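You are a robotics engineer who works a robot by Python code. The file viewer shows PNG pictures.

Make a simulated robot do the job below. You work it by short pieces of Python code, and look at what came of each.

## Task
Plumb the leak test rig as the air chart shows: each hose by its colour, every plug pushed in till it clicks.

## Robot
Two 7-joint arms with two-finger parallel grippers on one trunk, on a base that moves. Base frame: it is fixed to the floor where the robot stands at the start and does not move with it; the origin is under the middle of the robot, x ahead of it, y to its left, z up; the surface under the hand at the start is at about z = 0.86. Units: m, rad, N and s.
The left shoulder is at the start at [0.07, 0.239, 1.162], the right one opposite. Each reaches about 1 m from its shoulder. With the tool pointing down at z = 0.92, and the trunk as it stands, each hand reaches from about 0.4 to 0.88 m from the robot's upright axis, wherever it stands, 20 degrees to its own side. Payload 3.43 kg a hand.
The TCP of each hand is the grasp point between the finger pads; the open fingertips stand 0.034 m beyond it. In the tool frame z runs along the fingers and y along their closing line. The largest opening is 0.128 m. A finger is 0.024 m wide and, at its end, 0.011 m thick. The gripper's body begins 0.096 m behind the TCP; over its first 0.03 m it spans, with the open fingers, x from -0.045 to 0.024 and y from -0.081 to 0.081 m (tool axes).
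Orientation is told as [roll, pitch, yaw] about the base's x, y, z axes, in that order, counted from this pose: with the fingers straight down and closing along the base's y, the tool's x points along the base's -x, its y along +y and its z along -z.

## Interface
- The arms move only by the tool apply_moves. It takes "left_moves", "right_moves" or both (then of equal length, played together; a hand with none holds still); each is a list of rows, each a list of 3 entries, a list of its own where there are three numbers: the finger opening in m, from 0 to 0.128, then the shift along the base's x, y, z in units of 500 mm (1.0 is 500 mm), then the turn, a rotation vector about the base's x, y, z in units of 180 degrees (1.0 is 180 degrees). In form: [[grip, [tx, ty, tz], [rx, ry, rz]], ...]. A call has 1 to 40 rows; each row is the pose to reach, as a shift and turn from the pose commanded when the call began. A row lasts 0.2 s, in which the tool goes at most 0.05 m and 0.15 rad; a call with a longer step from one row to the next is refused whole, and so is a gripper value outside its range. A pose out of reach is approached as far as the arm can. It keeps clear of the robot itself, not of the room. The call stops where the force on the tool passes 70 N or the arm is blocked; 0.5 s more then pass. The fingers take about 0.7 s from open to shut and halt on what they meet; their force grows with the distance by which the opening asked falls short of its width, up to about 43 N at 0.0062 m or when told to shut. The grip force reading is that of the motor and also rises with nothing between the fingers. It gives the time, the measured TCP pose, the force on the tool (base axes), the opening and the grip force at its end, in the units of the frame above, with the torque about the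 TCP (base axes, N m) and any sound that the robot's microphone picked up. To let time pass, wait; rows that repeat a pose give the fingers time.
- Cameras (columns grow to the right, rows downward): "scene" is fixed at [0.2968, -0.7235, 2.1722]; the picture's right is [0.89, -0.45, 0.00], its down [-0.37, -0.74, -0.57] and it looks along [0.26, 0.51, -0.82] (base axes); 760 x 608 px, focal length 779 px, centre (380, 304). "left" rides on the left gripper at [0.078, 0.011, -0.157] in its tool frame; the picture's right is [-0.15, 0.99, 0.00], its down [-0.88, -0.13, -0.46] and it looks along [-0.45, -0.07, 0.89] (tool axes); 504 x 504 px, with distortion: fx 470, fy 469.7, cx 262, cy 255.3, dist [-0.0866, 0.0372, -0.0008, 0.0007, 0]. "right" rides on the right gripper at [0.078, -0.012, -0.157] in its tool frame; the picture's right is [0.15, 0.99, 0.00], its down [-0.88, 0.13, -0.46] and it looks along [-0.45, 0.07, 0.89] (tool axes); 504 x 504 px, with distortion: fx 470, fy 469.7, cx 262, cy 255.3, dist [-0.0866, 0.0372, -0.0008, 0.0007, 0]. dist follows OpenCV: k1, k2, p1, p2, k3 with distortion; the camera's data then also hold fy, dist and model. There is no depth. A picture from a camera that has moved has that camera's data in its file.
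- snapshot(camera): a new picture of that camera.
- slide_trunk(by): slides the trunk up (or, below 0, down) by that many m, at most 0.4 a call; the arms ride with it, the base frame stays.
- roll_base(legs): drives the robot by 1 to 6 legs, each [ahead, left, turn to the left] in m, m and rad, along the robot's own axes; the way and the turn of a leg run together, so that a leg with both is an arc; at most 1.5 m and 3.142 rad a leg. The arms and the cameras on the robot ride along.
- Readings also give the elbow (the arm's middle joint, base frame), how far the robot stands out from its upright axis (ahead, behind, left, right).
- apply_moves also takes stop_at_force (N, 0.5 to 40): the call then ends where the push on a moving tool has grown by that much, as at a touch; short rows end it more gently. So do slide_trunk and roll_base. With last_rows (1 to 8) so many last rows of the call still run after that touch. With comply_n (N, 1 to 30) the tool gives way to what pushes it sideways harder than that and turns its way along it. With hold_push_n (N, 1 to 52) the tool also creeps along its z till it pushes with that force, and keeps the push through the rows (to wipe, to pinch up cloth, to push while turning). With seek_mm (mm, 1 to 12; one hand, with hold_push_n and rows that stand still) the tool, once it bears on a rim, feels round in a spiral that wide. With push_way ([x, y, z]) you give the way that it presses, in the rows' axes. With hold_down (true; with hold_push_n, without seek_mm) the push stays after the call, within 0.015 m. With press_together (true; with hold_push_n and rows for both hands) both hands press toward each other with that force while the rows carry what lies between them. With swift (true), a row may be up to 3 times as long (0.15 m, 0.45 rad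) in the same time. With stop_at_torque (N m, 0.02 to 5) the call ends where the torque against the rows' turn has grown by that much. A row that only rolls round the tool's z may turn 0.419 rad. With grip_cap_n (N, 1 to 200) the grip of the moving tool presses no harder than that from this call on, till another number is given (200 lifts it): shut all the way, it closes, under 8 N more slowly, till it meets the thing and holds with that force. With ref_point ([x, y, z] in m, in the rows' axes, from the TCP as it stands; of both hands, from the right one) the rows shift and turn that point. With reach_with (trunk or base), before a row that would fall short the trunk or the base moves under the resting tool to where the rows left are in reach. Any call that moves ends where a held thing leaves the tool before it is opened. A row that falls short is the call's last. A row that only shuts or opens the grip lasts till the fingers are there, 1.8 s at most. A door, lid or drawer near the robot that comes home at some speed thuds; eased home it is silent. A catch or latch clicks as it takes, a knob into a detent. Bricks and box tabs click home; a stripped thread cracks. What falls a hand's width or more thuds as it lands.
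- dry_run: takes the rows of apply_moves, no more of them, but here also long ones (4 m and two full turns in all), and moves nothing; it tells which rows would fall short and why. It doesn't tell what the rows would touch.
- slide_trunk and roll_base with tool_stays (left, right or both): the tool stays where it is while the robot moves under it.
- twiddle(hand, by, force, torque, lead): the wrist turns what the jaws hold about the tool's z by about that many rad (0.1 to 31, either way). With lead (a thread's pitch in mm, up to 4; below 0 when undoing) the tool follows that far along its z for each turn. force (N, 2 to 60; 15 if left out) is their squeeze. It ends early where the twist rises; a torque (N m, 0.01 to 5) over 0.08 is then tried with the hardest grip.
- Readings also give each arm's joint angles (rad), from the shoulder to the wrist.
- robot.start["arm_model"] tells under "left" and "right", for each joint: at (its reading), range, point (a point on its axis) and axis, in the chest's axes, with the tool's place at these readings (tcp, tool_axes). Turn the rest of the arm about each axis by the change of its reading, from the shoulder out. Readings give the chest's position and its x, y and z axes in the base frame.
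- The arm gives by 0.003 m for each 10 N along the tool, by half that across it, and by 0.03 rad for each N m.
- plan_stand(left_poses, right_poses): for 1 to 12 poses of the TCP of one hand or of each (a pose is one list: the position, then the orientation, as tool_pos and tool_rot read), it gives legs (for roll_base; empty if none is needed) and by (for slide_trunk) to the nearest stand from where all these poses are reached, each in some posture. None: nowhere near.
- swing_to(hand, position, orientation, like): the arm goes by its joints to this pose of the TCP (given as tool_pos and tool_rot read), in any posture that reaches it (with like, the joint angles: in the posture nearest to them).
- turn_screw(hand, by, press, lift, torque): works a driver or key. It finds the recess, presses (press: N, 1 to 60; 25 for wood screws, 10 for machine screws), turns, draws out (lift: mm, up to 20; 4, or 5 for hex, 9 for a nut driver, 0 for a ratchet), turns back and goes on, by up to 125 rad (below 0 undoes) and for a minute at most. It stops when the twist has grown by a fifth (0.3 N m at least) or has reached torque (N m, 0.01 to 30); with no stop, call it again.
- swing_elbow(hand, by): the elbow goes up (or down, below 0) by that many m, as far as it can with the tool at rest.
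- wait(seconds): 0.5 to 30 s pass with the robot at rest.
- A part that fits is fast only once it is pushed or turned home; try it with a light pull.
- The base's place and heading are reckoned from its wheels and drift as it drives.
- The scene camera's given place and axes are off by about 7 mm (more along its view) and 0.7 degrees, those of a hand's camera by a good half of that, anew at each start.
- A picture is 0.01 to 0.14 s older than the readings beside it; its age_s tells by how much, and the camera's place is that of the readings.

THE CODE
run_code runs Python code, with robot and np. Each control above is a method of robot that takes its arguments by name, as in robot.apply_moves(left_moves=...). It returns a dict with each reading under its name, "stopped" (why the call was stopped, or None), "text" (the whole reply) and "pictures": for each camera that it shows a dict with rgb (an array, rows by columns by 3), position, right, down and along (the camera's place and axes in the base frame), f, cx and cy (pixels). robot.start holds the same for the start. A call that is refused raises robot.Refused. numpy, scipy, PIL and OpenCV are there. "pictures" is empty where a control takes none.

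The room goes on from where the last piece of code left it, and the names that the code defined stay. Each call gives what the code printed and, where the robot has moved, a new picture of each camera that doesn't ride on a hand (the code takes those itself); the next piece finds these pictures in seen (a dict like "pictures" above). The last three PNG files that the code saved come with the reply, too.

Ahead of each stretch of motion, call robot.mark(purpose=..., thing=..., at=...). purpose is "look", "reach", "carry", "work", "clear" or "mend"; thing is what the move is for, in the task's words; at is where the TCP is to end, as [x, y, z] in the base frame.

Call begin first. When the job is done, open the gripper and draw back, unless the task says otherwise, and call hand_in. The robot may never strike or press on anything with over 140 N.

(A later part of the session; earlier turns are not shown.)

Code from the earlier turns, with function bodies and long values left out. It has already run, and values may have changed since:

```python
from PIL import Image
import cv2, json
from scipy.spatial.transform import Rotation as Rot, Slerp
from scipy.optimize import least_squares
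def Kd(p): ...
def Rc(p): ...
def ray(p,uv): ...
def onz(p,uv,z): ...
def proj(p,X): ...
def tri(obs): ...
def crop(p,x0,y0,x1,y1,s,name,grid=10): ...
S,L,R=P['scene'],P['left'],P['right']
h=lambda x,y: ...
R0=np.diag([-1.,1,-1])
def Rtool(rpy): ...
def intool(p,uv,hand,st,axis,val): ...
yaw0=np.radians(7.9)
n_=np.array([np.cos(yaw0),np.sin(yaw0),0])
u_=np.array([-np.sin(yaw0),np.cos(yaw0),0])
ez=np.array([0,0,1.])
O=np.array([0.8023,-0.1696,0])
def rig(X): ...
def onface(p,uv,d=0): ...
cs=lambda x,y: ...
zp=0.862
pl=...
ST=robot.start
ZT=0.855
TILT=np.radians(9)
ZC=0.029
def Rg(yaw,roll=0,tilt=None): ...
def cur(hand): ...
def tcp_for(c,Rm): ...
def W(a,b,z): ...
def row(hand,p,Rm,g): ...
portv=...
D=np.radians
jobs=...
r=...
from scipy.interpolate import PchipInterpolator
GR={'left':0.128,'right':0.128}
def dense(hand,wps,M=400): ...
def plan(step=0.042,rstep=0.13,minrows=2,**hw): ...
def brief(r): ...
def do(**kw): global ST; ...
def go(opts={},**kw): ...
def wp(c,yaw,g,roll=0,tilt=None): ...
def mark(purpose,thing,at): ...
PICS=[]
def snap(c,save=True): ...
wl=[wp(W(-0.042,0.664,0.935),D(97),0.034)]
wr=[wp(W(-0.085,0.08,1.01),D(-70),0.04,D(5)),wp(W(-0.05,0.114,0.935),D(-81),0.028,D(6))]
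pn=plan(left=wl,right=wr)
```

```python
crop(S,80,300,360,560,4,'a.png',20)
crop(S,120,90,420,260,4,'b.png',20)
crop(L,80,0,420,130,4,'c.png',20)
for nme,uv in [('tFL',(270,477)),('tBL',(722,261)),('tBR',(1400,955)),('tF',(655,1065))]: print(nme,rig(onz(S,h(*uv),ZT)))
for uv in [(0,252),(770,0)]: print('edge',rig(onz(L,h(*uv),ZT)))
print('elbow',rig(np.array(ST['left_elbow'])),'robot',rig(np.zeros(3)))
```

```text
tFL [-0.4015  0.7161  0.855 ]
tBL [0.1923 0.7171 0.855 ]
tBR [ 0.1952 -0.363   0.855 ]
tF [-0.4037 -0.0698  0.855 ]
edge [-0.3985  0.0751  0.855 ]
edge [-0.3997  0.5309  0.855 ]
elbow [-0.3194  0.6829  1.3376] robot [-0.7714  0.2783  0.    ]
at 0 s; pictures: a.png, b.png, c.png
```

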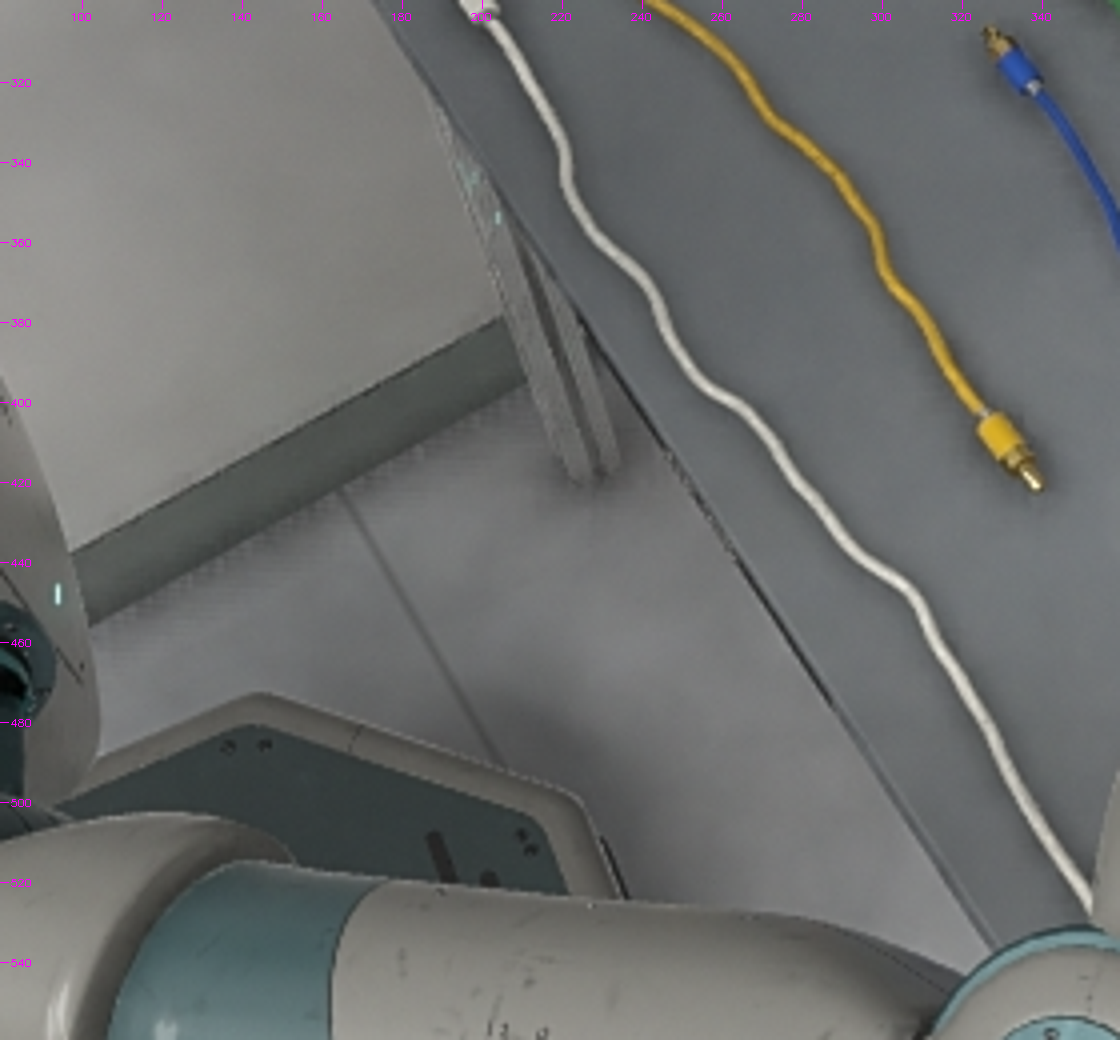

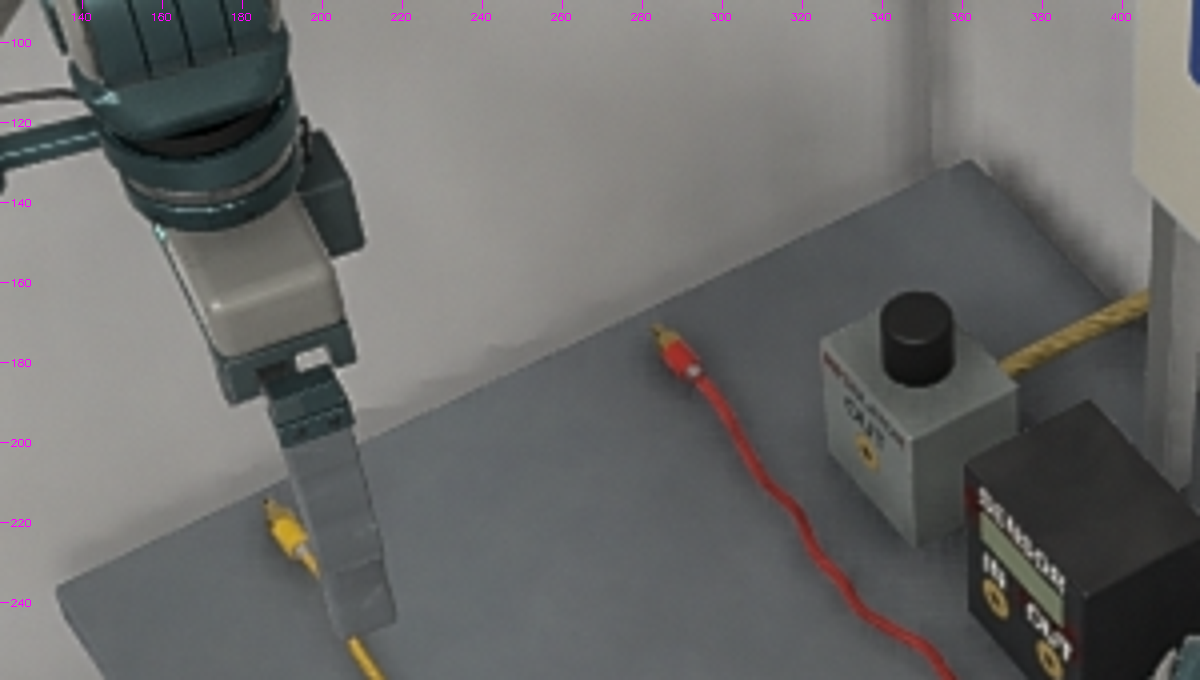

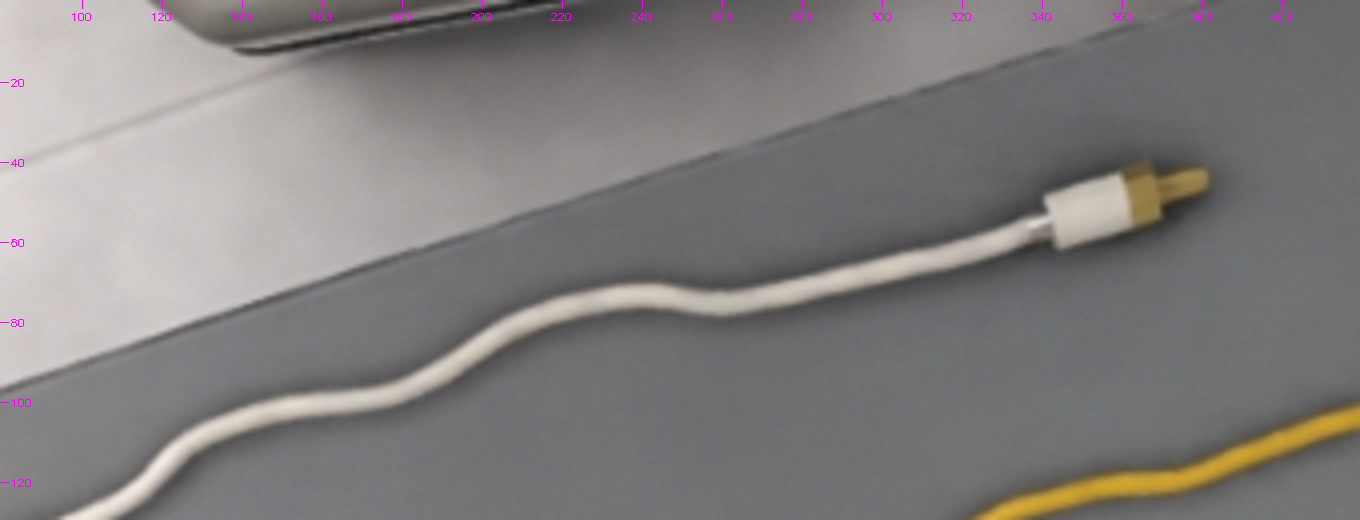

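```python
ca=lambda x,y:np.array([80+x/4-.5,300+y/4-.5])
for uv in [(90,627),(340,485),(525,382)]: print('skirt bottom',rig(onz(S,ca(*uv),0)))
for uv in [(72,550),(500,318)]: print('skirt top',rig(onz(S,ca(*uv),0.1)))
print('leg',rig(onz(S,ca(585,485),0)))
cb=lambda x,y:np.array([120+x/4-.5,90+y/4-.5])
for d in [0.2,0.215,0.23]: print('corner',rig(onface(S,cb(930,100),d)),rig(onface(S,h(699,5),d)))
for z in [0.2,0.3]: print('base',onz(S,ca(580,795),z),onz(S,ca(258,693),z),onz(L,(140,12),z))
```

```text
skirt bottom [-0.7215  0.7715  0.    ]
skirt bottom [-0.5168  0.772   0.    ]
skirt bottom [-0.3585  0.7707  0.    ]
skirt top [-0.7017  0.7772  0.1   ]
skirt top [-0.3587  0.7726  0.1   ]
leg [-0.3621  0.6652  0.    ]
corner [0.2    0.7667 0.8645] [0.2    0.7604 1.1782]
corner [0.215  0.7907 0.8392] [0.215  0.7843 1.159 ]
corner [0.23   0.8148 0.814 ] [0.23   0.8083 1.1398]
base [0.266  0.1226 0.2   ] [0.0983 0.2862 0.2   ] [ 0.276  -0.1054  0.2   ]
base [0.2675 0.0797 0.3   ] [0.1083 0.235  0.3   ] [ 0.2808 -0.0824  0.3   ]
at 0 s; pictures: none, as the robot has not moved
```

```python
Rm=Rg(D(-89),D(0))
wr=[(np.array([0.53,-0.13,1.19]),Rm,0.03)]
pn=plan(right=wr);print(len(pn['right_moves']),robot.dry_run(**pn)['text'])
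mark('reach','red hose plug',wr[-1][0])
r=do(**pn);print(r['text'])
R1=snap('right');S1=snap('scene')
```

```text
14 every row is in reach
t=4.2 stopped=None
 left: c(rig)=[-0.3401  0.3797  1.2165] rpy=[ 0.   0.2 -0.1] F(rig)=[ 0.1 -0.3 -0.3] T=[-0.03, 0.0, 0.02] w=0.1279 gf=0.0
 right: c(rig)=[-0.2642  0.0725  1.1613] rpy=[ -0.1  -9.3 -89. ] F(rig)=[-0.4 -0.1 -0.6] T=[0.0, 0.0, -0.01] w=0.0297 gf=0.0
 right joints allow a turn about the tool's z of: [3.84, -2.793]
time: 4.2
left_tool_pos: [0.4133, 0.1597, 1.2455]
left_tool_rot: [0.0, 0.003, -0.001]
left_ft_force: [0.1, -0.3, -0.3]
left_ft_torque: [-0.03, 0.0, 0.02]
left_grip_width: 0.1279
left_finger_force: 0.0
left_joint angles: [2.035, 0.62, -1.169, 2.004, 2.243, -1.962, 1.602]
left_elbow: [0.3921, 0.4629, 1.3376]
right_tool_pos: [0.5306, -0.1294, 1.1899]
right_tool_rot: [-0.001, -0.163, -1.554]
right_ft_force: [-0.4, -0.2, -0.6]
right_ft_torque: [0.0, 0.0, -0.01]
right_grip_width: 0.0297
right_finger_force: 0.0
right_joint angles: [2.274, 0.45, -1.82, 1.749, -1.004, 1.7, -0.382]
right_elbow: [0.3799, -0.3988, 1.4136]
right joints allow a turn about the tool's z of: [3.84, -2.793]
trunk travel left (down, up): [-0.642, 0.298]
robot x, y, heading: [-0.0002, 0.0005, -0.003]
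stands out: [0.595, 0.299, 0.543, 0.471]
chest position: [0.0054, -0.0001, 1.1606]
chest axes: [[1.0, 0.0, -0.0038], [0.0, 1.0, -0.0002], [0.0038, 0.0002, 1.0]]
at 4 s; pictures: scene, right.png, scene.png
```

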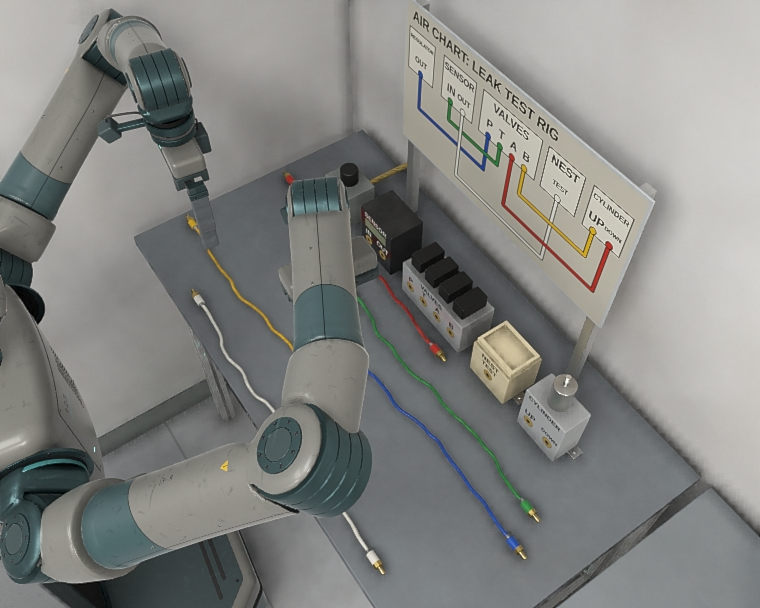

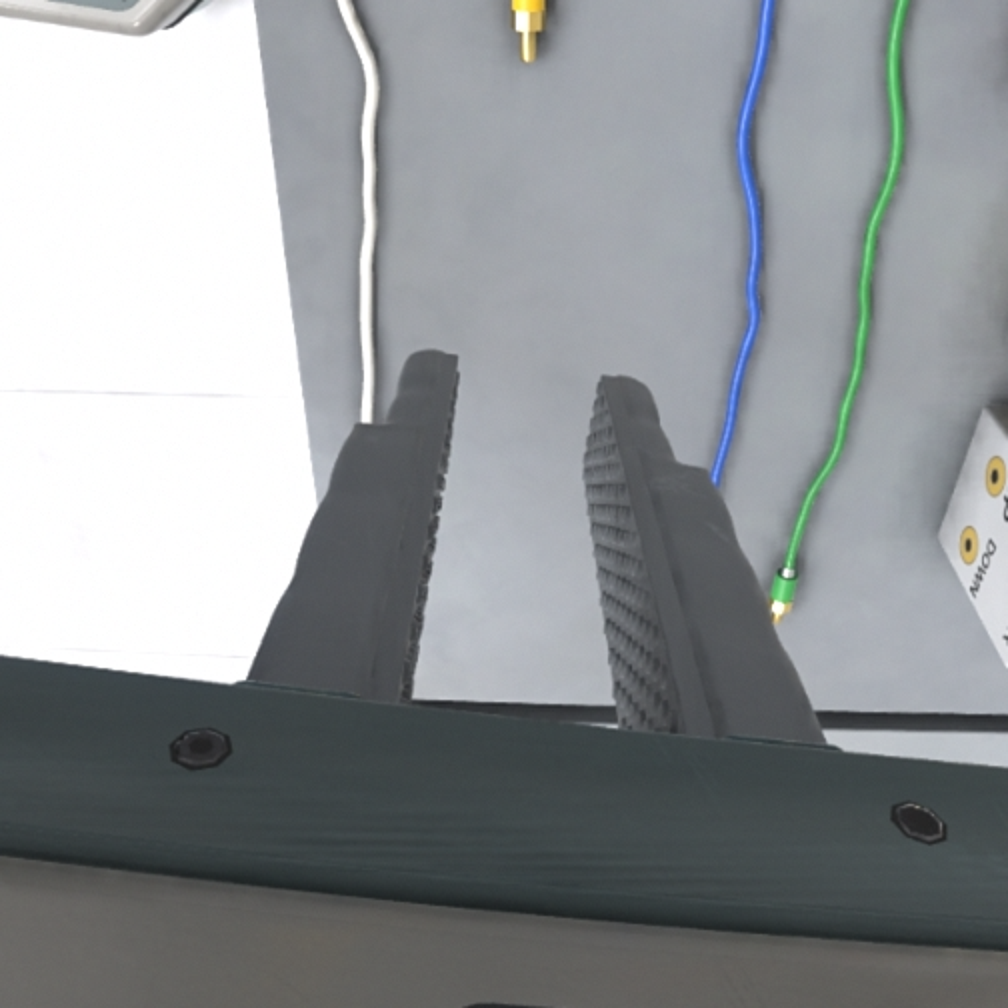

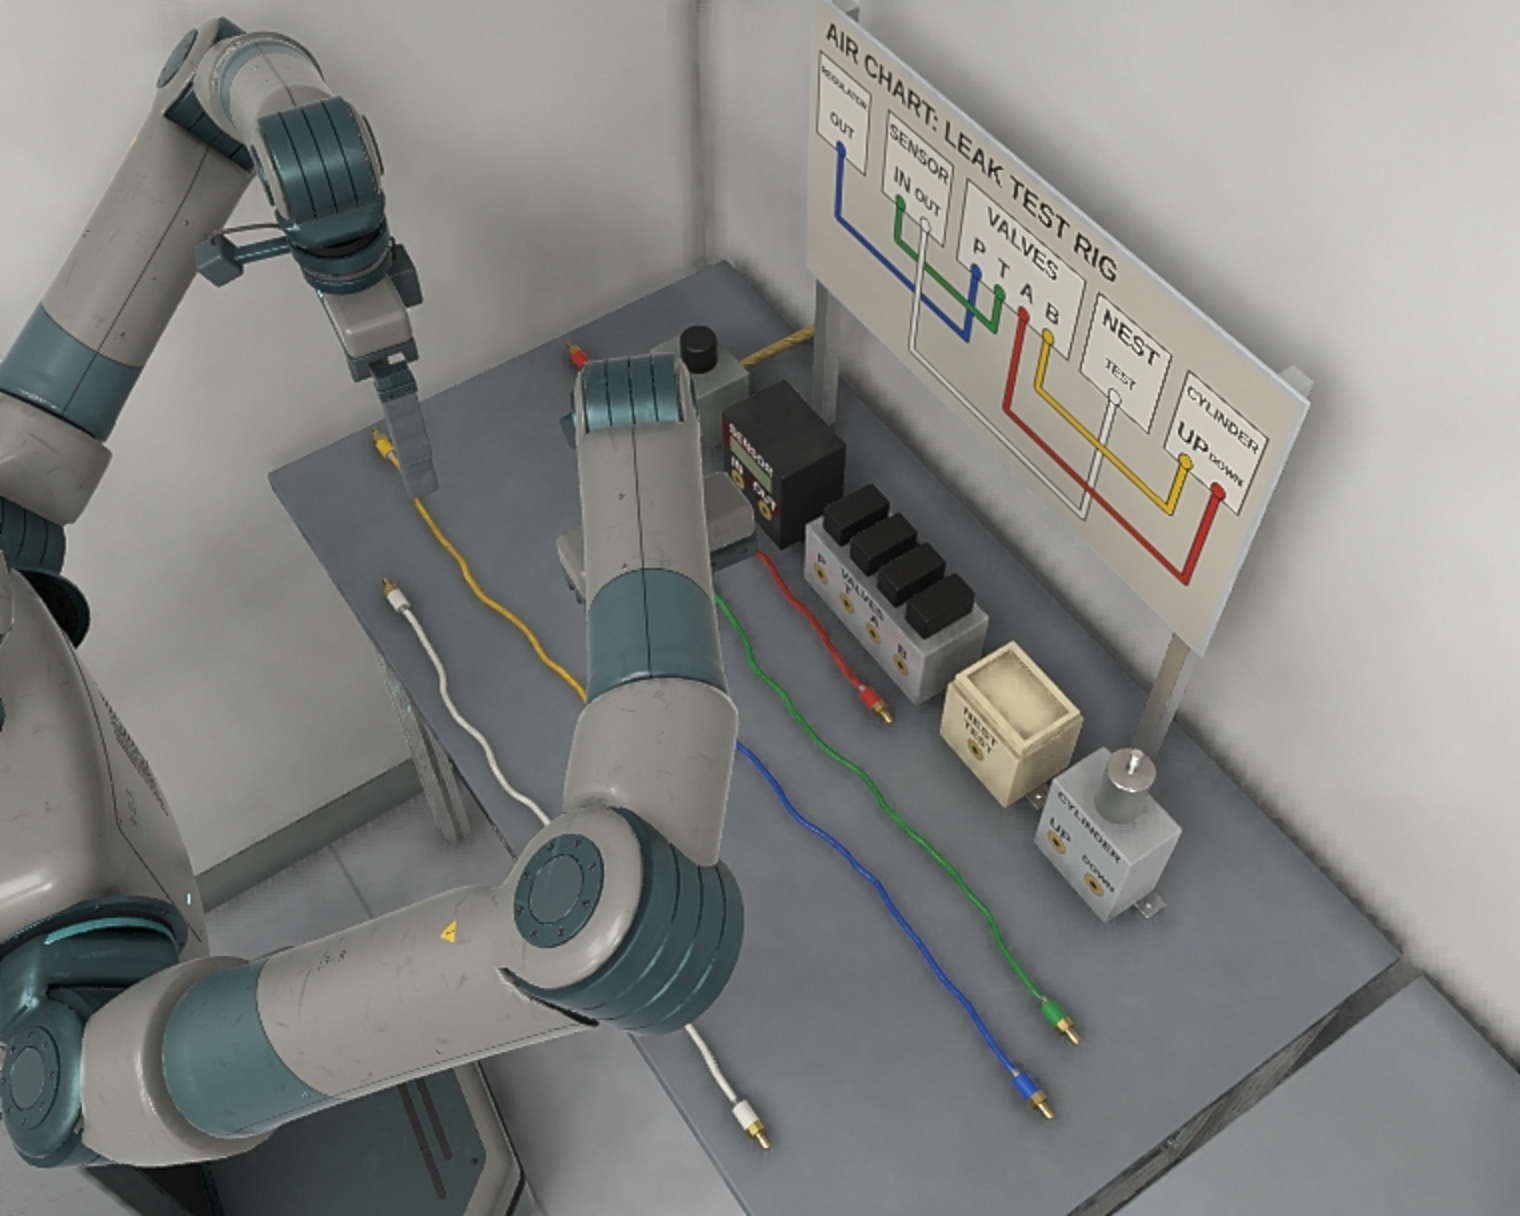

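```python
mark('reach','red hose plugs',W(-0.21,-0.05,1.19))
ST=robot.roll_base(legs=[[0.043,-0.198,0.141]]);print(ST['text']);brief(ST)
L2=snap('left');R2=snap('right');S2=snap('scene',False)
```

```text
time: 6.6
left_tool_pos: [0.4438, 0.0203, 1.246]
left_tool_rot: [-0.001, 0.001, 0.139]
left_ft_force: [-0.9, 0.0, 0.6]
left_ft_torque: [0.01, 0.02, -0.01]
left_grip_width: 0.1279
left_finger_force: 0.1
left_joint angles: [2.035, 0.62, -1.171, 2.004, 2.243, -1.962, 1.602]
left_elbow: [0.3837, 0.3196, 1.3382]
right_tool_pos: [0.6006, -0.2506, 1.1912]
right_tool_rot: [-0.002, -0.161, -1.414]
right_ft_force: [0.7, -0.3, 1.1]
right_ft_torque: [-0.02, 0.01, 0.04]
right_grip_width: 0.0297
right_finger_force: 0.1
right_joint angles: [2.272, 0.45, -1.82, 1.749, -1.005, 1.7, -0.38]
right_elbow: [0.4905, -0.5366, 1.4109]
trunk travel left (down, up): [-0.642, 0.298]
robot x, y, heading: [0.0599, -0.1972, 0.139]
stands out: [0.594, 0.299, 0.544, 0.471]
chest position: [0.0618, -0.195, 1.1605]
chest axes: [[0.9903, 0.139, -0.0037], [-0.139, 0.9903, -0.0006], [0.0036, 0.0012, 1.0]]
t=6.6 stopped=None
 left: c(rig)=[-0.329   0.2373  1.217 ] rpy=[-0.1  0.1  8. ] F(rig)=[-0.9  0.1  0.6] T=[0.01, 0.02, -0.01] w=0.1279 gf=0.1
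 right: c(rig)=[-0.2109 -0.0572  1.1626] rpy=[ -0.1  -9.2 -81. ] F(rig)=[ 0.7 -0.4  1.1] T=[-0.02, 0.01, 0.04] w=0.0297 gf=0.1
at 7 s; pictures: scene, left.png, right.png
```

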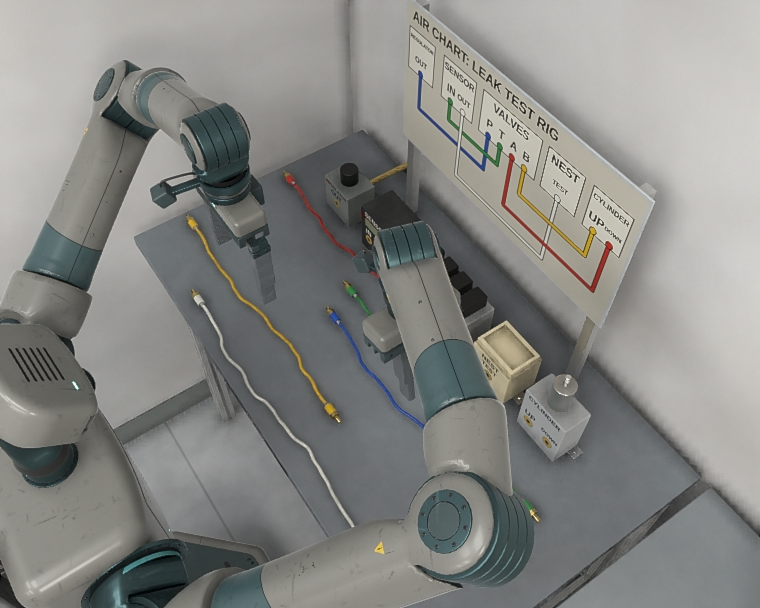

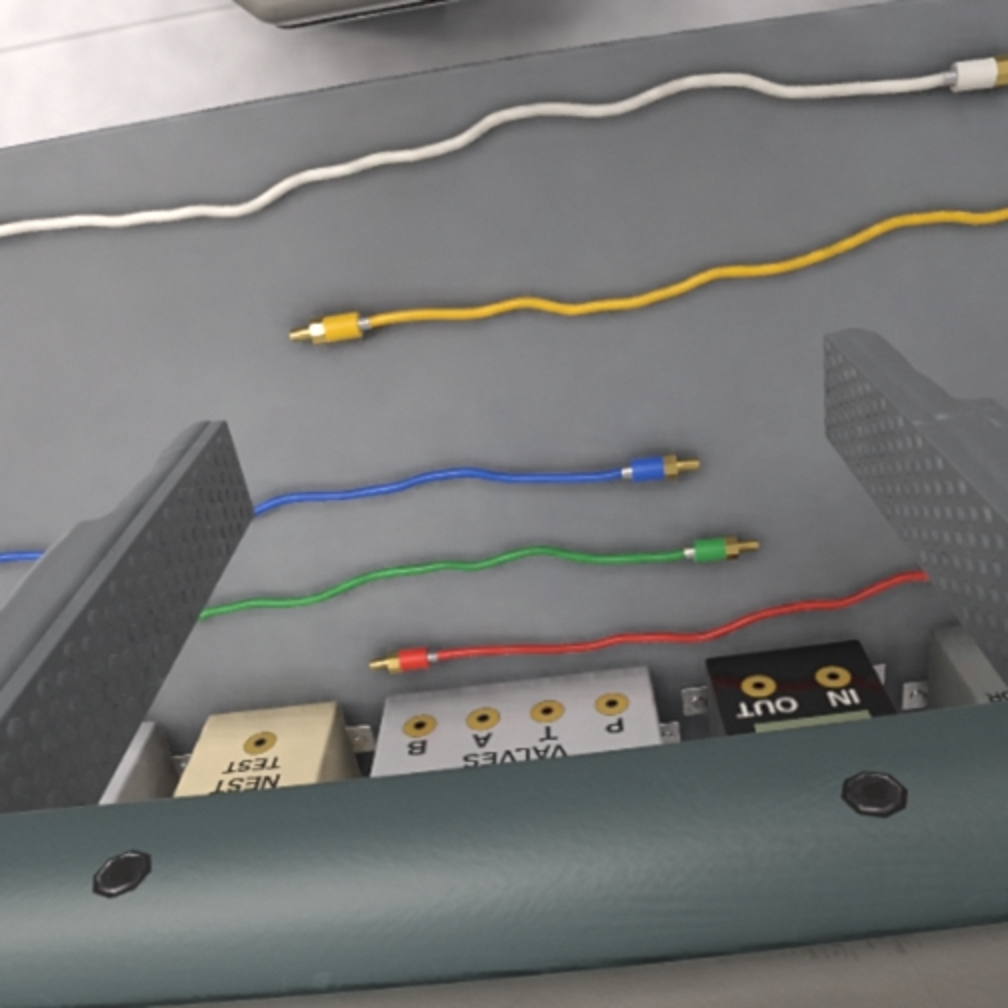

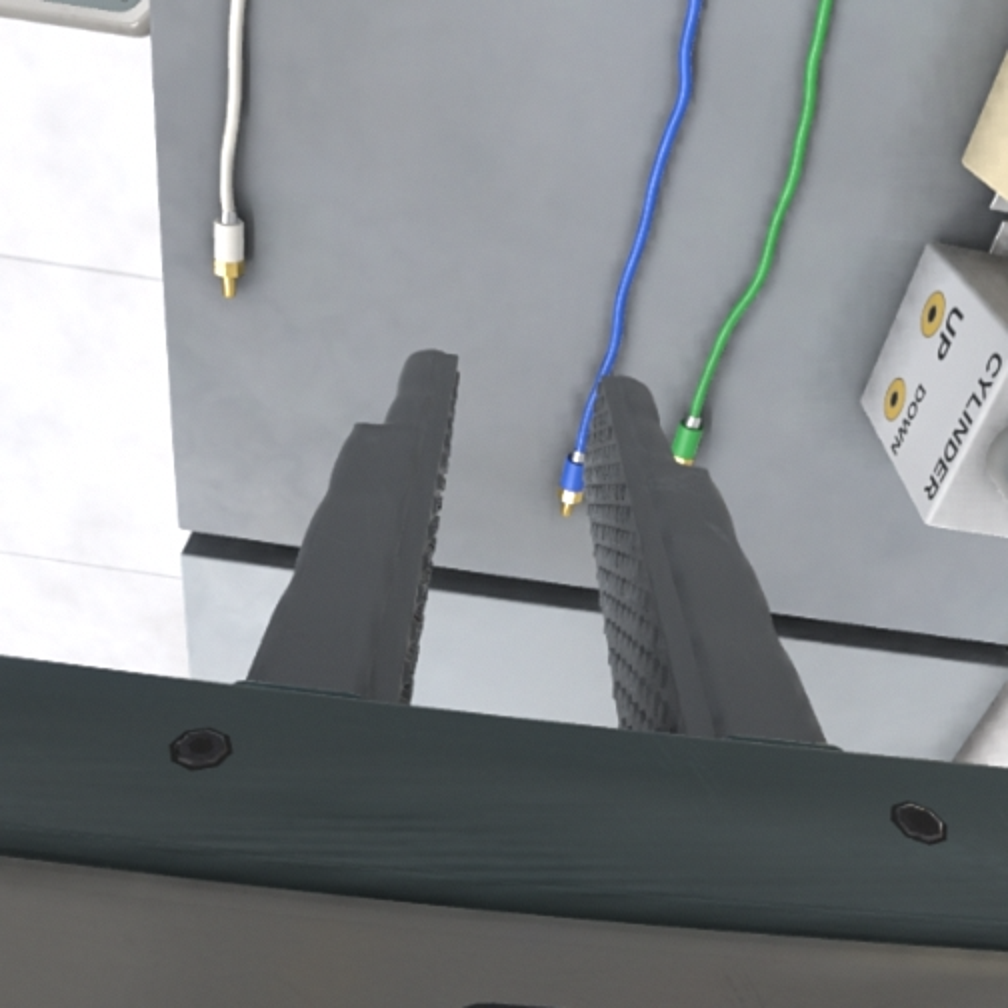

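```python
from scipy import ndimage as ndi
def ringc(p,uv,rad=14,dbg=False):
    x,y=int(round(uv[0])),int(round(uv[1]));x0=max(0,x-rad);y0=max(0,y-rad)
    a=p['rgb'][y0:y+rad+1,x0:x+rad+1].astype(np.float32);s=6
    a=cv2.resize(a,None,fx=s,fy=s,interpolation=cv2.INTER_CUBIC)
    q=(a[...,0]+a[...,1])/2-a[...,2]
    bg=np.median(np.r_[q[0],q[-1],q[:,0],q[:,-1]]);hi=np.percentile(q,96)
    m=ndi.binary_fill_holes(q>(bg+hi)/2);lab,_=ndi.label(m)
    l=lab[int((uv[1]-y0+.5)*s),int((uv[0]-x0+.5)*s)]
    if l==0: l=np.argmax(np.bincount(lab.ravel())[1:])+1
    c=max(cv2.findContours((lab==l).astype(np.uint8),cv2.RETR_EXTERNAL,cv2.CHAIN_APPROX_NONE)[0],key=len)
    e=cv2.fitEllipse(c); out=np.array([x0+(e[0][0]+.5)/s-.5,y0+(e[0][1]+.5)/s-.5])
    if dbg: print(np.round(out-uv,2),np.round(np.array(e[1])/s,1))
    return out
OBS=[]  # (pic,name,uv,sigma)
def addp(p,d,rad=14):
    for k,uv in d.items(): OBS.append((p,k,ringc(p,h(*uv),rad,True),0.35))
def addo(p,d,s=0.8):
    for k,uv in d.items(): OBS.append((p,k,h(*uv),s))
for p in (L,R,R1): p['stand']=0
addp(S1,dict(P=(821,573),T=(846,602),A=(873,633),B=(900,664),TEST=(976,750),UP=(1056,842),DOWN=(1093,884)),8)
addp(S,dict(REG=(673,405),IN=(738,479),OUT=(765,511)),8)
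addp(L,dict(REG=(881,655),IN=(697,699),OUT=(625,716),P=(486,747),T=(426,761)))
addp(R,dict(TEST=(652,594),UP=(455,594),DOWN=(369,594)))
addp(R1,dict(DOWN=(968,545)))
addp(L2,dict(IN=(833,677),OUT=(758,686),P=(611,703),T=(547,711),A=(483,718),B=(419,725),TEST=(260,742)))
addp(R2,dict(UP=(933,314),DOWN=(894,399)),16)
addo(S1,dict(yR=(679,844),wL=(386,579),bL=(654,613),gL=(688,562),bR=(1051,1117),gR=(1079,1043),wR=(769,1148),rR=(891,722),rL=(567,344),yL=(374,430)),1.0)
addo(L,dict(yR=(115,446),wL=(764,90),bL=(524,513),gL=(602,581),rR=(261,734)))
addo(R,dict(yR=(857,94),bR=(122,322),rR=(786,520)))
addo(R1,dict(yR=(528,62),gR=(777,624)))
addo(L2,dict(yR=(290,336),bL=(699,463),gL=(759,544),rR=(370,665)))
addo(R2,dict(wR=(229,297),bR=(566,516)))
# finger corners: (hand, sx, y, uv)
FO=[('left',1,-.064,h(228,421)),('left',-1,-.064,h(256,515)),('left',1,.064,h(824,334)),('left',-1,.064,h(826,432)),
('right',1,-.064,h(231,326)),('right',-1,-.064,h(229,422)),('right',1,.064,h(819,407)),('right',-1,.064,h(790,500)),('right',1,-.0149,h(458,355)),('right',1,.0149,h(602,376))]
DRIFT={0:np.zeros(3)}; CAL={k:np.zeros(6) for k in ['scene','left','right']}
MOUNT={}
for k,p in [('left',L),('right',R)]: MOUNT[k]=(p['tR'].T@(p['position']-p['tp']),p['tR'].T@Rc(p))
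def mount(k,cal=None):
    c=(cal or CAL)[k];return MOUNT[k][0]+c[:3],Rot.from_rotvec(c[3:]).as_matrix()@MOUNT[k][1]
def fix(p,cal=None,drift=None):
    cal=cal or CAL;drift=drift or DRIFT;k=p['cam'];q={a:b for a,b in p.items()}
    if k=='scene': o=p['position']+cal[k][:3];Rm=Rot.from_rotvec(cal[k][3:]).as_matrix()@Rc(p)
    else:
        mo,mR=mount(k,cal);o=p['tp']+p['tR']@mo;Rm=p['tR']@mR
        if 'stand' in p:
            d=drift[p['stand']];Z=Rot.from_euler('z',d[2]).as_matrix();o=Z@o+[d[0],d[1],0];Rm=Z@Rm
    q.update(position=o,right=Rm[:,0],down=Rm[:,1],along=Rm[:,2]);return q
def toolcam(k,cal=None):
    mo,mR=mount(k,cal);return dict(position=mo,right=mR[:,0],down=mR[:,1],along=mR[:,2],**{a:L[a] for a in['f','fy','cx','cy','dist']})
PTS={}
def bundle(verbose=True):
    global CAL,DRIFT,RIG
    names=sorted({o[1] for o in OBS});pn=[k for k in names if k in portv];on=[k for k in names if k not in portv]
    def un(x):
        cal={'scene':x[0:6],'left':x[6:12],'right':x[12:18]};dr={0:x[18:21]};yw,d,zp_,zl,hw,zt=x[21:27]
        nn=np.array([np.cos(yw),np.sin(yw),0]);uu=np.array([-np.sin(yw),np.cos(yw),0])
        X={k:O+d*nn+x[27+i]*uu+zp_*ez for i,k in enumerate(pn)};j=27+len(pn)
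        for i,k in enumerate(on): X[k]=np.r_[x[j+2*i:j+2*i+2],zl]
        return cal,dr,X
    x0=np.r_[np.zeros(21),yaw0,0,.893,.862,.011,.034,[portv[k] for k in pn],np.concatenate([onz(*[(o[0],o[2]) for o in OBS if o[1]==k][0],.862)[:2] for k in on])]
    def f(x):
        cal,dr,X=un(x);r=[];C={}
        for p,k,uv,s in OBS:
            if p['id'] not in C: C[p['id']]=fix(p,cal,dr)
            r.append((proj(C[p['id']],X[k])[0]-uv)/np.hypot(s,.4))
        for k,sx,y,uv in FO: r.append((proj(toolcam(k,cal),np.array([sx*x[25],y,x[26]]))[0]-uv)/1.0)
        r+=[x[:3]/.008,x[3:6]/.012,x[6:9]/.003,x[9:12]/.006,x[12:15]/.003,x[15:18]/.006,x[18:21]/.006,(x[25:27]-[.011,.034])/[.001,.0005]]
        return np.concatenate(r)
    s=least_squares(f,x0,x_scale=.001,loss='soft_l1');CAL,DRIFT,X=un(s.x);PTS.update(X);RIG=s.x[21:27]
    sd=np.sqrt(np.diag(np.linalg.inv(s.jac.T@s.jac)))
    if verbose:
        print('rms',np.sqrt(np.mean(s.fun**2)));print(CAL,DRIFT);print('yaw',np.degrees(RIG[0]),RIG[1:],'sd',sd[6:27])
        for k in X: print(k,rig(X[k]))
        for i,o in enumerate(OBS):
            if np.abs(s.fun[2*i:2*i+2]).max()>2: print('bad',o[0]['id'],o[0]['cam'],o[1],s.fun[2*i:2*i+2])
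        print(s.fun[2*len(OBS):2*len(OBS)+2*len(FO)])
bundle()
```

```text
[-0.33 -0.16] [ 4.7 11.3]
[0.18 0.17] [ 4.7 11.3]
[0.03 0.05] [ 4.7 11.4]
[0.22 0.15] [ 4.7 11.6]
[-0.37 -0.33] [ 5.1 12.5]
[ 0.08 -0.11] [ 5.2 12.7]
[0.2 0.1] [ 5.3 12.8]
[0.11 0.21] [ 4.2 10.6]
[-0.2  -0.18] [ 4.8 11.1]
[-0.22 -0.77] [ 5.  10.9]
[-0.02  0.17] [11.  17.6]
[-0.24  0.16] [11.  17.4]
[-0.31 -0.01] [11.2 16.7]
[-0.06  0.28] [10.4 16.1]
[ 0.07 -0.02] [ 9.9 16.3]
[-0.07  0.23] [10.2 19.1]
[ 0.05 -0.14] [10.1 19. ]
[ 0.18 -0.37] [10. 19.]
[ 0.32 -0.06] [ 8.8 18.3]
[-0.08 -0.21] [10.7 17.8]
[ 0.07 -0.04] [10.8 17.6]
[0.25 0.25] [10.7 16.4]
[-0.18  0.14] [10.6 16.5]
[-0.14  0.37] [10.5 16.4]
[0.15 0.41] [10.3 16.5]
[-0.38  0.51] [ 9.9 16.7]
[-0.22 -0.03] [10.1 22.5]
[ 0.25 -0.01] [ 9.4 20.8]
rms 0.42818691206741843
{'scene': array([ 0.0052,  0.002 , -0.0065,  0.0016, -0.0003, -0.0014]), 'left': array([-0.0047, -0.0015,  0.0015, -0.0005,  0.0059,  0.0047]), 'right': array([-0.0002,  0.0022, -0.0027, -0.0032, -0.0014,  0.0029])} {0: array([ 0.0014, -0.0005, -0.0028])}
yaw 7.69930909886002 [0.0018 0.8964 0.8655 0.0113 0.034 ] sd [0.0007 0.0006 0.0009 0.0027 0.0032 0.0024 0.0006 0.0006 0.0008 0.002  0.0024 0.0028 0.0005 0.0013 0.0016 0.0034 0.0009 0.0025 0.0024 0.0002 0.0005]
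A [0.0024 0.1581 0.8964]
B [0.0022 0.114  0.8964]
DOWN [ 0.0013 -0.1654  0.8964]
IN [0.0032 0.3952 0.8964]
OUT [0.003  0.3451 0.8964]
P [0.0027 0.2463 0.8964]
REG [0.0037 0.5201 0.8964]
T [0.0025 0.2022 0.8964]
TEST [ 0.0018 -0.0003  0.8964]
UP [ 0.0014 -0.1154  0.8964]
bL [-0.1511  0.32    0.8655]
bR [-0.1525 -0.2956  0.8655]
gL [-0.0875  0.355   0.8655]
gR [-0.0919 -0.2609  0.8655]
rL [-0.0316  0.6934  0.8655]
rR [-0.0313  0.0822  0.8655]
wL [-0.3544  0.5134  0.8655]
wR [-0.3594 -0.1832  0.8655]
yL [-0.2732  0.702   0.8655]
yR [-0.2691  0.088   0.8655]
[-0.2468 -0.1154  0.0256 -1.0994  0.3265  0.2671 -0.1407  1.2452 -0.1674 -0.4023  0.3944  0.9374 -0.3027  0.0851  0.3763 -0.7997  1.5767  0.6402 -1.4971
 -0.2382]
at 7 s; pictures: none, as the robot has not moved
```

```python
wl=[wp(W(-0.08,0.60,1.01),D(84),0.045),wp(W(-0.034,0.660,0.935),D(97),0.032)]
wr=[wp(W(-0.075,0.085,1.01),D(-81),0.03,D(4)),wp(W(-0.044,0.114,0.935),D(-81),0.026,D(4))]
pn=plan(left=wl,right=wr);print(len(pn['left_moves']),robot.dry_run(**pn)['text'])
mark('reach','red hose plugs',wl[-1][0])
r=do(**pn);print(r['text'],rig(np.array(r['left_elbow'])))
L3=snap('left');R3=snap('right');S3=snap('scene',False)
```

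```text
16 every row is in reach
t=11.4 stopped=None
 left: c(rig)=[-0.0361  0.6607  0.9357] rpy=[ 0.1 -8.8 97.1] F(rig)=[-0.5 -1.   0.6] T=[0.0, 0.02, -0.01] w=0.0309 gf=0.1
 right: c(rig)=[-0.045   0.1144  0.9345] rpy=[  3.8  -8.8 -81.4] F(rig)=[ 0.8 -1.  -1. ] T=[-0.01, 0.03, 0.0] w=0.0264 gf=0.1
 left joints allow a turn about the tool's z of: [4.538, -1.222]
 right joints allow a turn about the tool's z of: [3.665, -2.443]
time: 11.4
left_tool_pos: [0.6763, 0.4755, 0.9644]
left_tool_rot: [0.002, -0.154, 1.695]
left_ft_force: [-0.4, -1.1, 0.6]
left_ft_torque: [0.0, 0.02, -0.01]
left_grip_width: 0.0309
left_finger_force: 0.1
left_joint angles: [1.78, 0.88, -1.873, 1.028, 1.6, -1.536, 1.688]
left_elbow: [0.3426, 0.3993, 1.2119]
right_tool_pos: [0.7394, -0.0584, 0.9631]
right_tool_rot: [0.067, -0.154, -1.421]
right_ft_force: [0.9, -0.9, -1.0]
right_ft_torque: [-0.01, 0.03, 0.0]
right_grip_width: 0.0264
right_finger_force: 0.1
right_joint angles: [1.84, -0.021, -1.96, 1.145, -1.293, 1.438, -0.496]
right_elbow: [0.5649, -0.326, 1.2626]
left joints allow a turn about the tool's z of: [4.538, -1.222]
right joints allow a turn about the tool's z of: [3.665, -2.443]
trunk travel left (down, up): [-0.642, 0.298]
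robot x, y, heading: [0.0598, -0.1971, 0.139]
stands out: [0.772, 0.299, 0.629, 0.304]
chest position: [0.0625, -0.1919, 1.1624]
chest axes: [[0.9903, 0.139, -0.0048], [-0.139, 0.9903, -0.0021], [0.0045, 0.0027, 1.0]] [-0.3771  0.6267  1.2119]
at 11 s; pictures: scene, left.png, right.png
```

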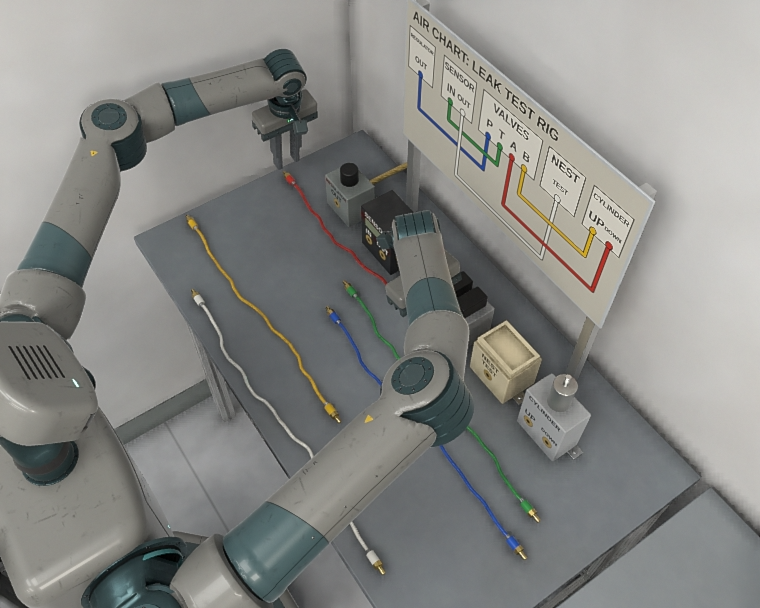

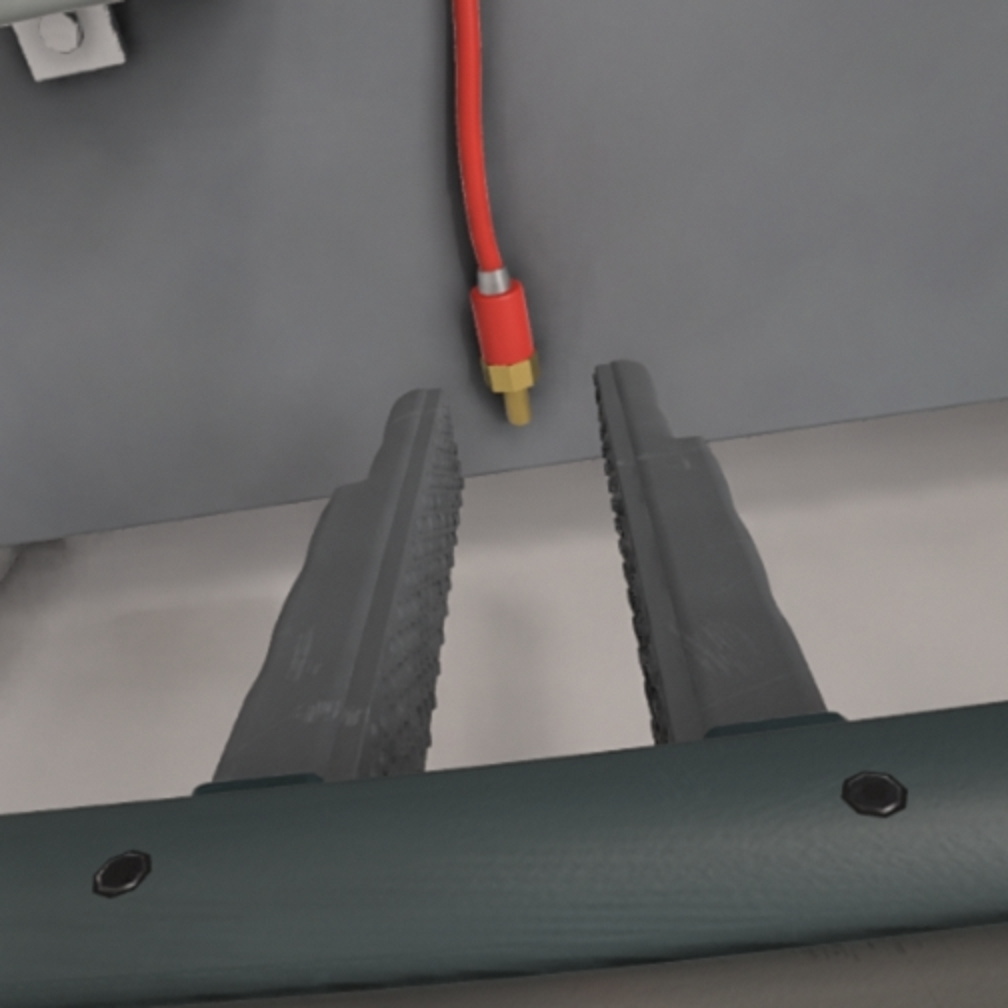

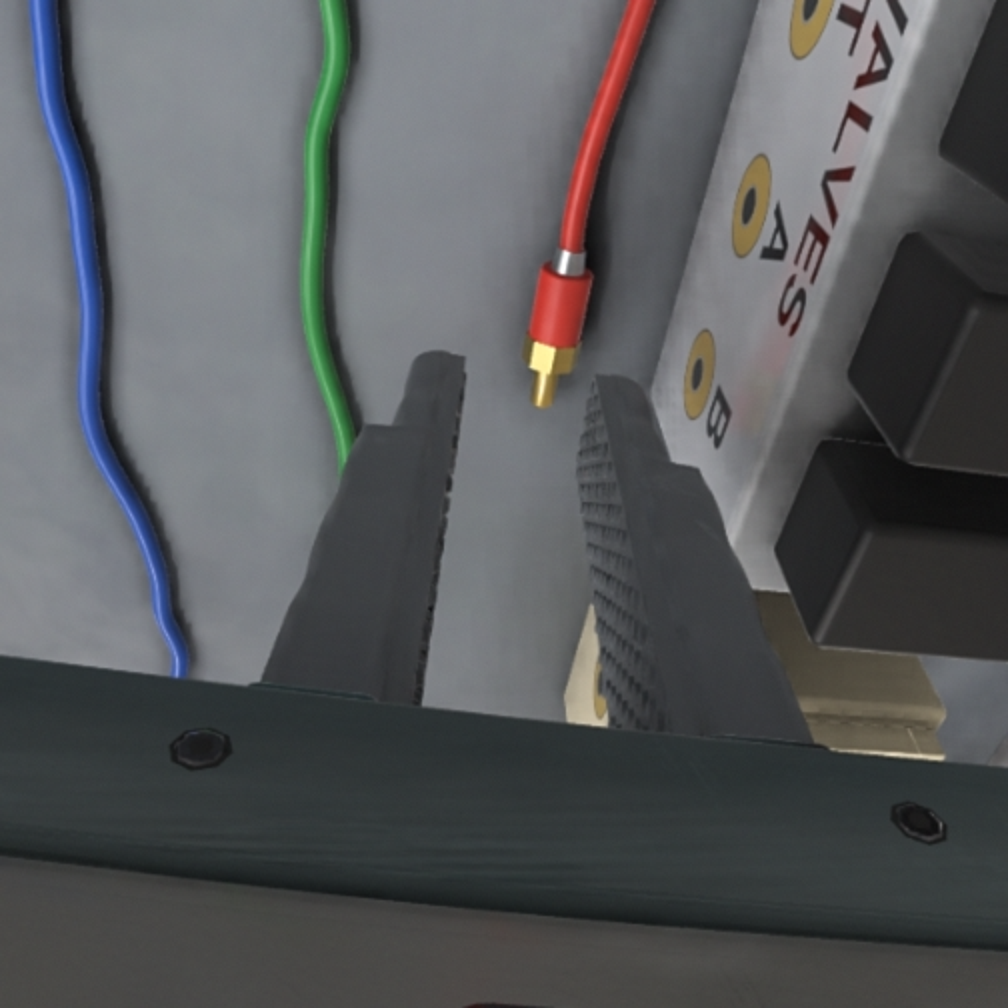

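```python
addp(R3,dict(A=(751,206),B=(699,375)),32)
addo(R3,dict(rR=(542,405)),1.0);addo(L3,dict(rL=(519,423)),1.0)
FO+=[('left',1,-.0155,h(441,389)),('left',1,.0155,h(596,366))]
bundle()
a=crop(L3,215,120,295,225,8,None);b=crop(R3,240,110,320,215,8,None)
Image.fromarray(np.hstack([a,b])).save('a.png')
zl=RIG[3]
for p,pts in [(L3,[(492,272),(496,293),(509,365),(513,388),(519,423),(471,296),(523,287),(505,402),(528,399)]),(R3,[(571,252),(568,275),(554,344),(549,369),(542,405),(540,272),(593,279)])]:
    q=fix(p);X=np.array([rig(onz(q,h(*uv),zl)) for uv in pts]);print(X)
print('face bottom',[rig(onz(fix(R3),h(*uv),zl-.0075)) for uv in [(757,0),(652,385)]])
```

```text
[ 0.02 -0.31] [15.7 50.6]
[-0.14 -0.28] [13.4 44.5]
rms 0.5133814152128705
{'scene': array([ 0.0059,  0.0008, -0.0093,  0.0036, -0.0005, -0.0016]), 'left': array([-0.0043, -0.0012,  0.0018,  0.0005,  0.0035,  0.006 ]), 'right': array([ 0.0001,  0.0021, -0.0027, -0.0041, -0.0028,  0.0036])} {0: array([ 0.0016, -0.0005, -0.003 ])}
yaw 7.643172370494897 [0.0015 0.8983 0.867  0.0113 0.0339] sd [0.0004 0.0004 0.0008 0.0016 0.0014 0.0017 0.0005 0.0005 0.0008 0.0016 0.0017 0.0025 0.0004 0.0013 0.0015 0.0022 0.0005 0.0013 0.0013 0.0002 0.0005]
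A [0.0022 0.1575 0.8983]
B [0.002  0.1135 0.8983]
DOWN [ 0.0008 -0.1652  0.8983]
IN [0.0033 0.3942 0.8983]
OUT [0.003  0.3443 0.8983]
P [0.0026 0.2456 0.8983]
REG [0.0038 0.5189 0.8983]
T [0.0024 0.2016 0.8983]
TEST [ 0.0015 -0.0006  0.8983]
UP [ 0.001  -0.1154  0.8983]
bL [-0.1507  0.3193  0.867 ]
bR [-0.1525 -0.295   0.867 ]
gL [-0.0871  0.3542  0.867 ]
gR [-0.092  -0.2606  0.867 ]
rL [-0.0296  0.6973  0.867 ]
rR [-0.031   0.0816  0.867 ]
wL [-0.3534  0.5126  0.867 ]
wR [-0.3588 -0.1828  0.867 ]
yL [-0.2723  0.7014  0.867 ]
yR [-0.2686  0.0878  0.867 ]
[-0.3515  0.0327  0.0556 -0.9087  0.3529  0.104  -0.0808  1.2013 -0.1607 -0.2309  0.4549  1.1872 -0.3504 -0.0344  0.3205 -0.853   1.5843  0.701  -1.503
 -0.2456  2.9679 -0.436  -1.6375  0.4578]
[[-0.0302  0.6504  0.867 ]
 [-0.0302  0.6565  0.867 ]
 [-0.0299  0.6783  0.867 ]
 [-0.0298  0.6857  0.867 ]
 [-0.0296  0.6975  0.867 ]
 [-0.0234  0.6561  0.867 ]
 [-0.0376  0.656   0.867 ]
 [-0.0268  0.6898  0.867 ]
 [-0.0335  0.69    0.867 ]]
[[-0.0314  0.1288  0.867 ]
 [-0.031   0.1223  0.867 ]
 [-0.031   0.1014  0.867 ]
 [-0.0309  0.0934  0.867 ]
 [-0.0308  0.0814  0.867 ]
 [-0.0386  0.122   0.867 ]
 [-0.024   0.1222  0.867 ]]
face bottom [array([0.002 , 0.1956, 0.8595]), array([0.0021, 0.0887, 0.8595])]
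at 11 s; pictures: a.png
```

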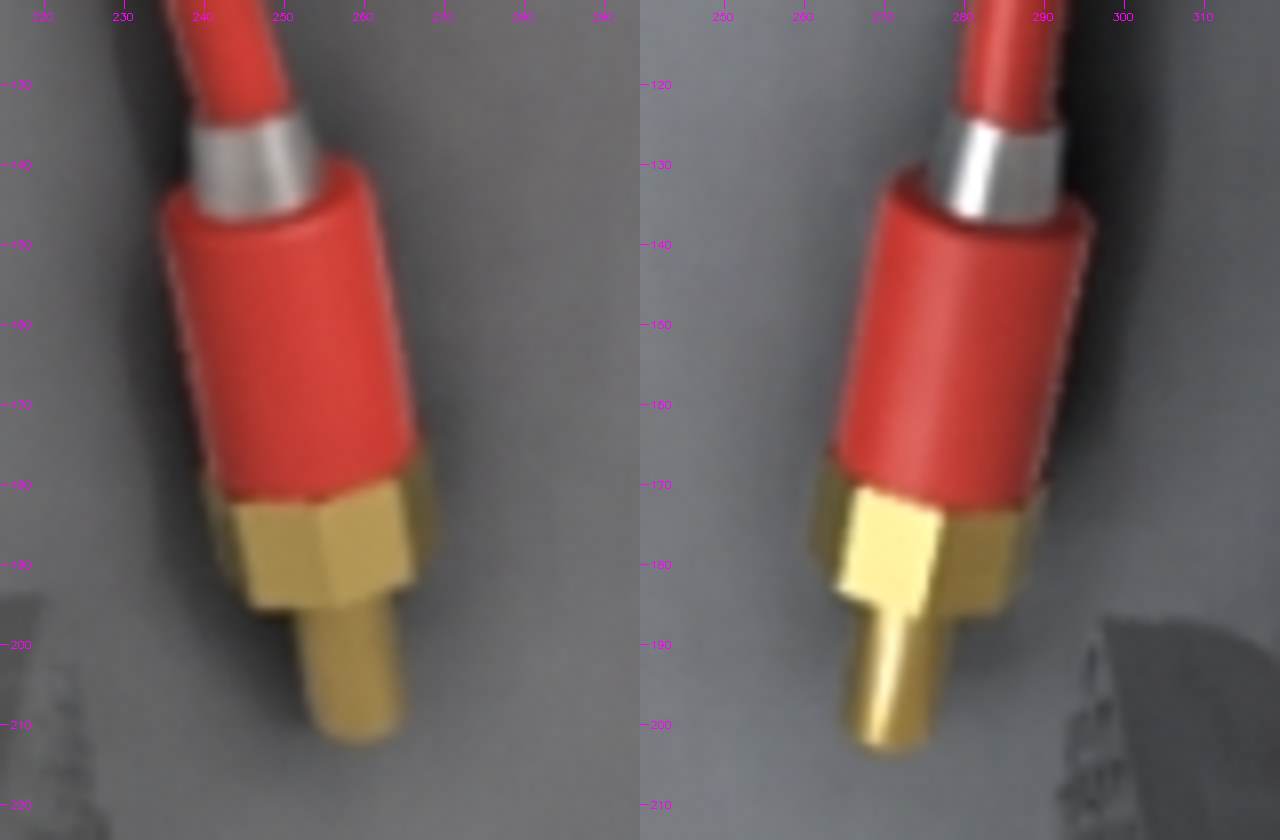

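```python
cL=(-0.030,0.666);cR=(-0.031,0.1128)
wl=[wp(W(*cL,0.90),D(97.1),0.028),wp(W(*cL,0.877),D(97.1),0.028)]
wr=[wp(W(cR[0]-.002,cR[1],0.90),D(-81.7),0.023,D(2)),wp(W(*cR,0.877),D(-81.7),0.023,D(1.5))]
mark('reach','red hose plugs',wl[-1][0]-[0,0,.01])
r=go(left=wl,right=wr)
L4=snap('left');R4=snap('right')
for p in (L4,R4):
    print(p['cam'],proj(fix(p),PTS['rL' if p is L4 else 'rR'])*2)
```

```text
t=12.7 stopped=None
 left: c(rig)=[-0.0282  0.6635  0.8778] rpy=[-0.1 -9.1 97.2] F(rig)=[0.4 0.2 0.1] T=[-0.04, 0.02, -0.01] w=0.0283 gf=0.1
 right: c(rig)=[-0.03    0.1141  0.8779] rpy=[  1.7  -9.5 -82.1] F(rig)=[-1.1 -0.2 -0.3] T=[-0.03, 0.05, 0.0] w=0.0237 gf=0.0
 left joints allow a turn about the tool's z of: [4.538, -1.222]
 right joints allow a turn about the tool's z of: [3.665, -2.443]
left [[553.9483 529.177 ]]
right [[498.5169 511.7729]]
at 13 s; pictures: scene, left.png, right.png
```

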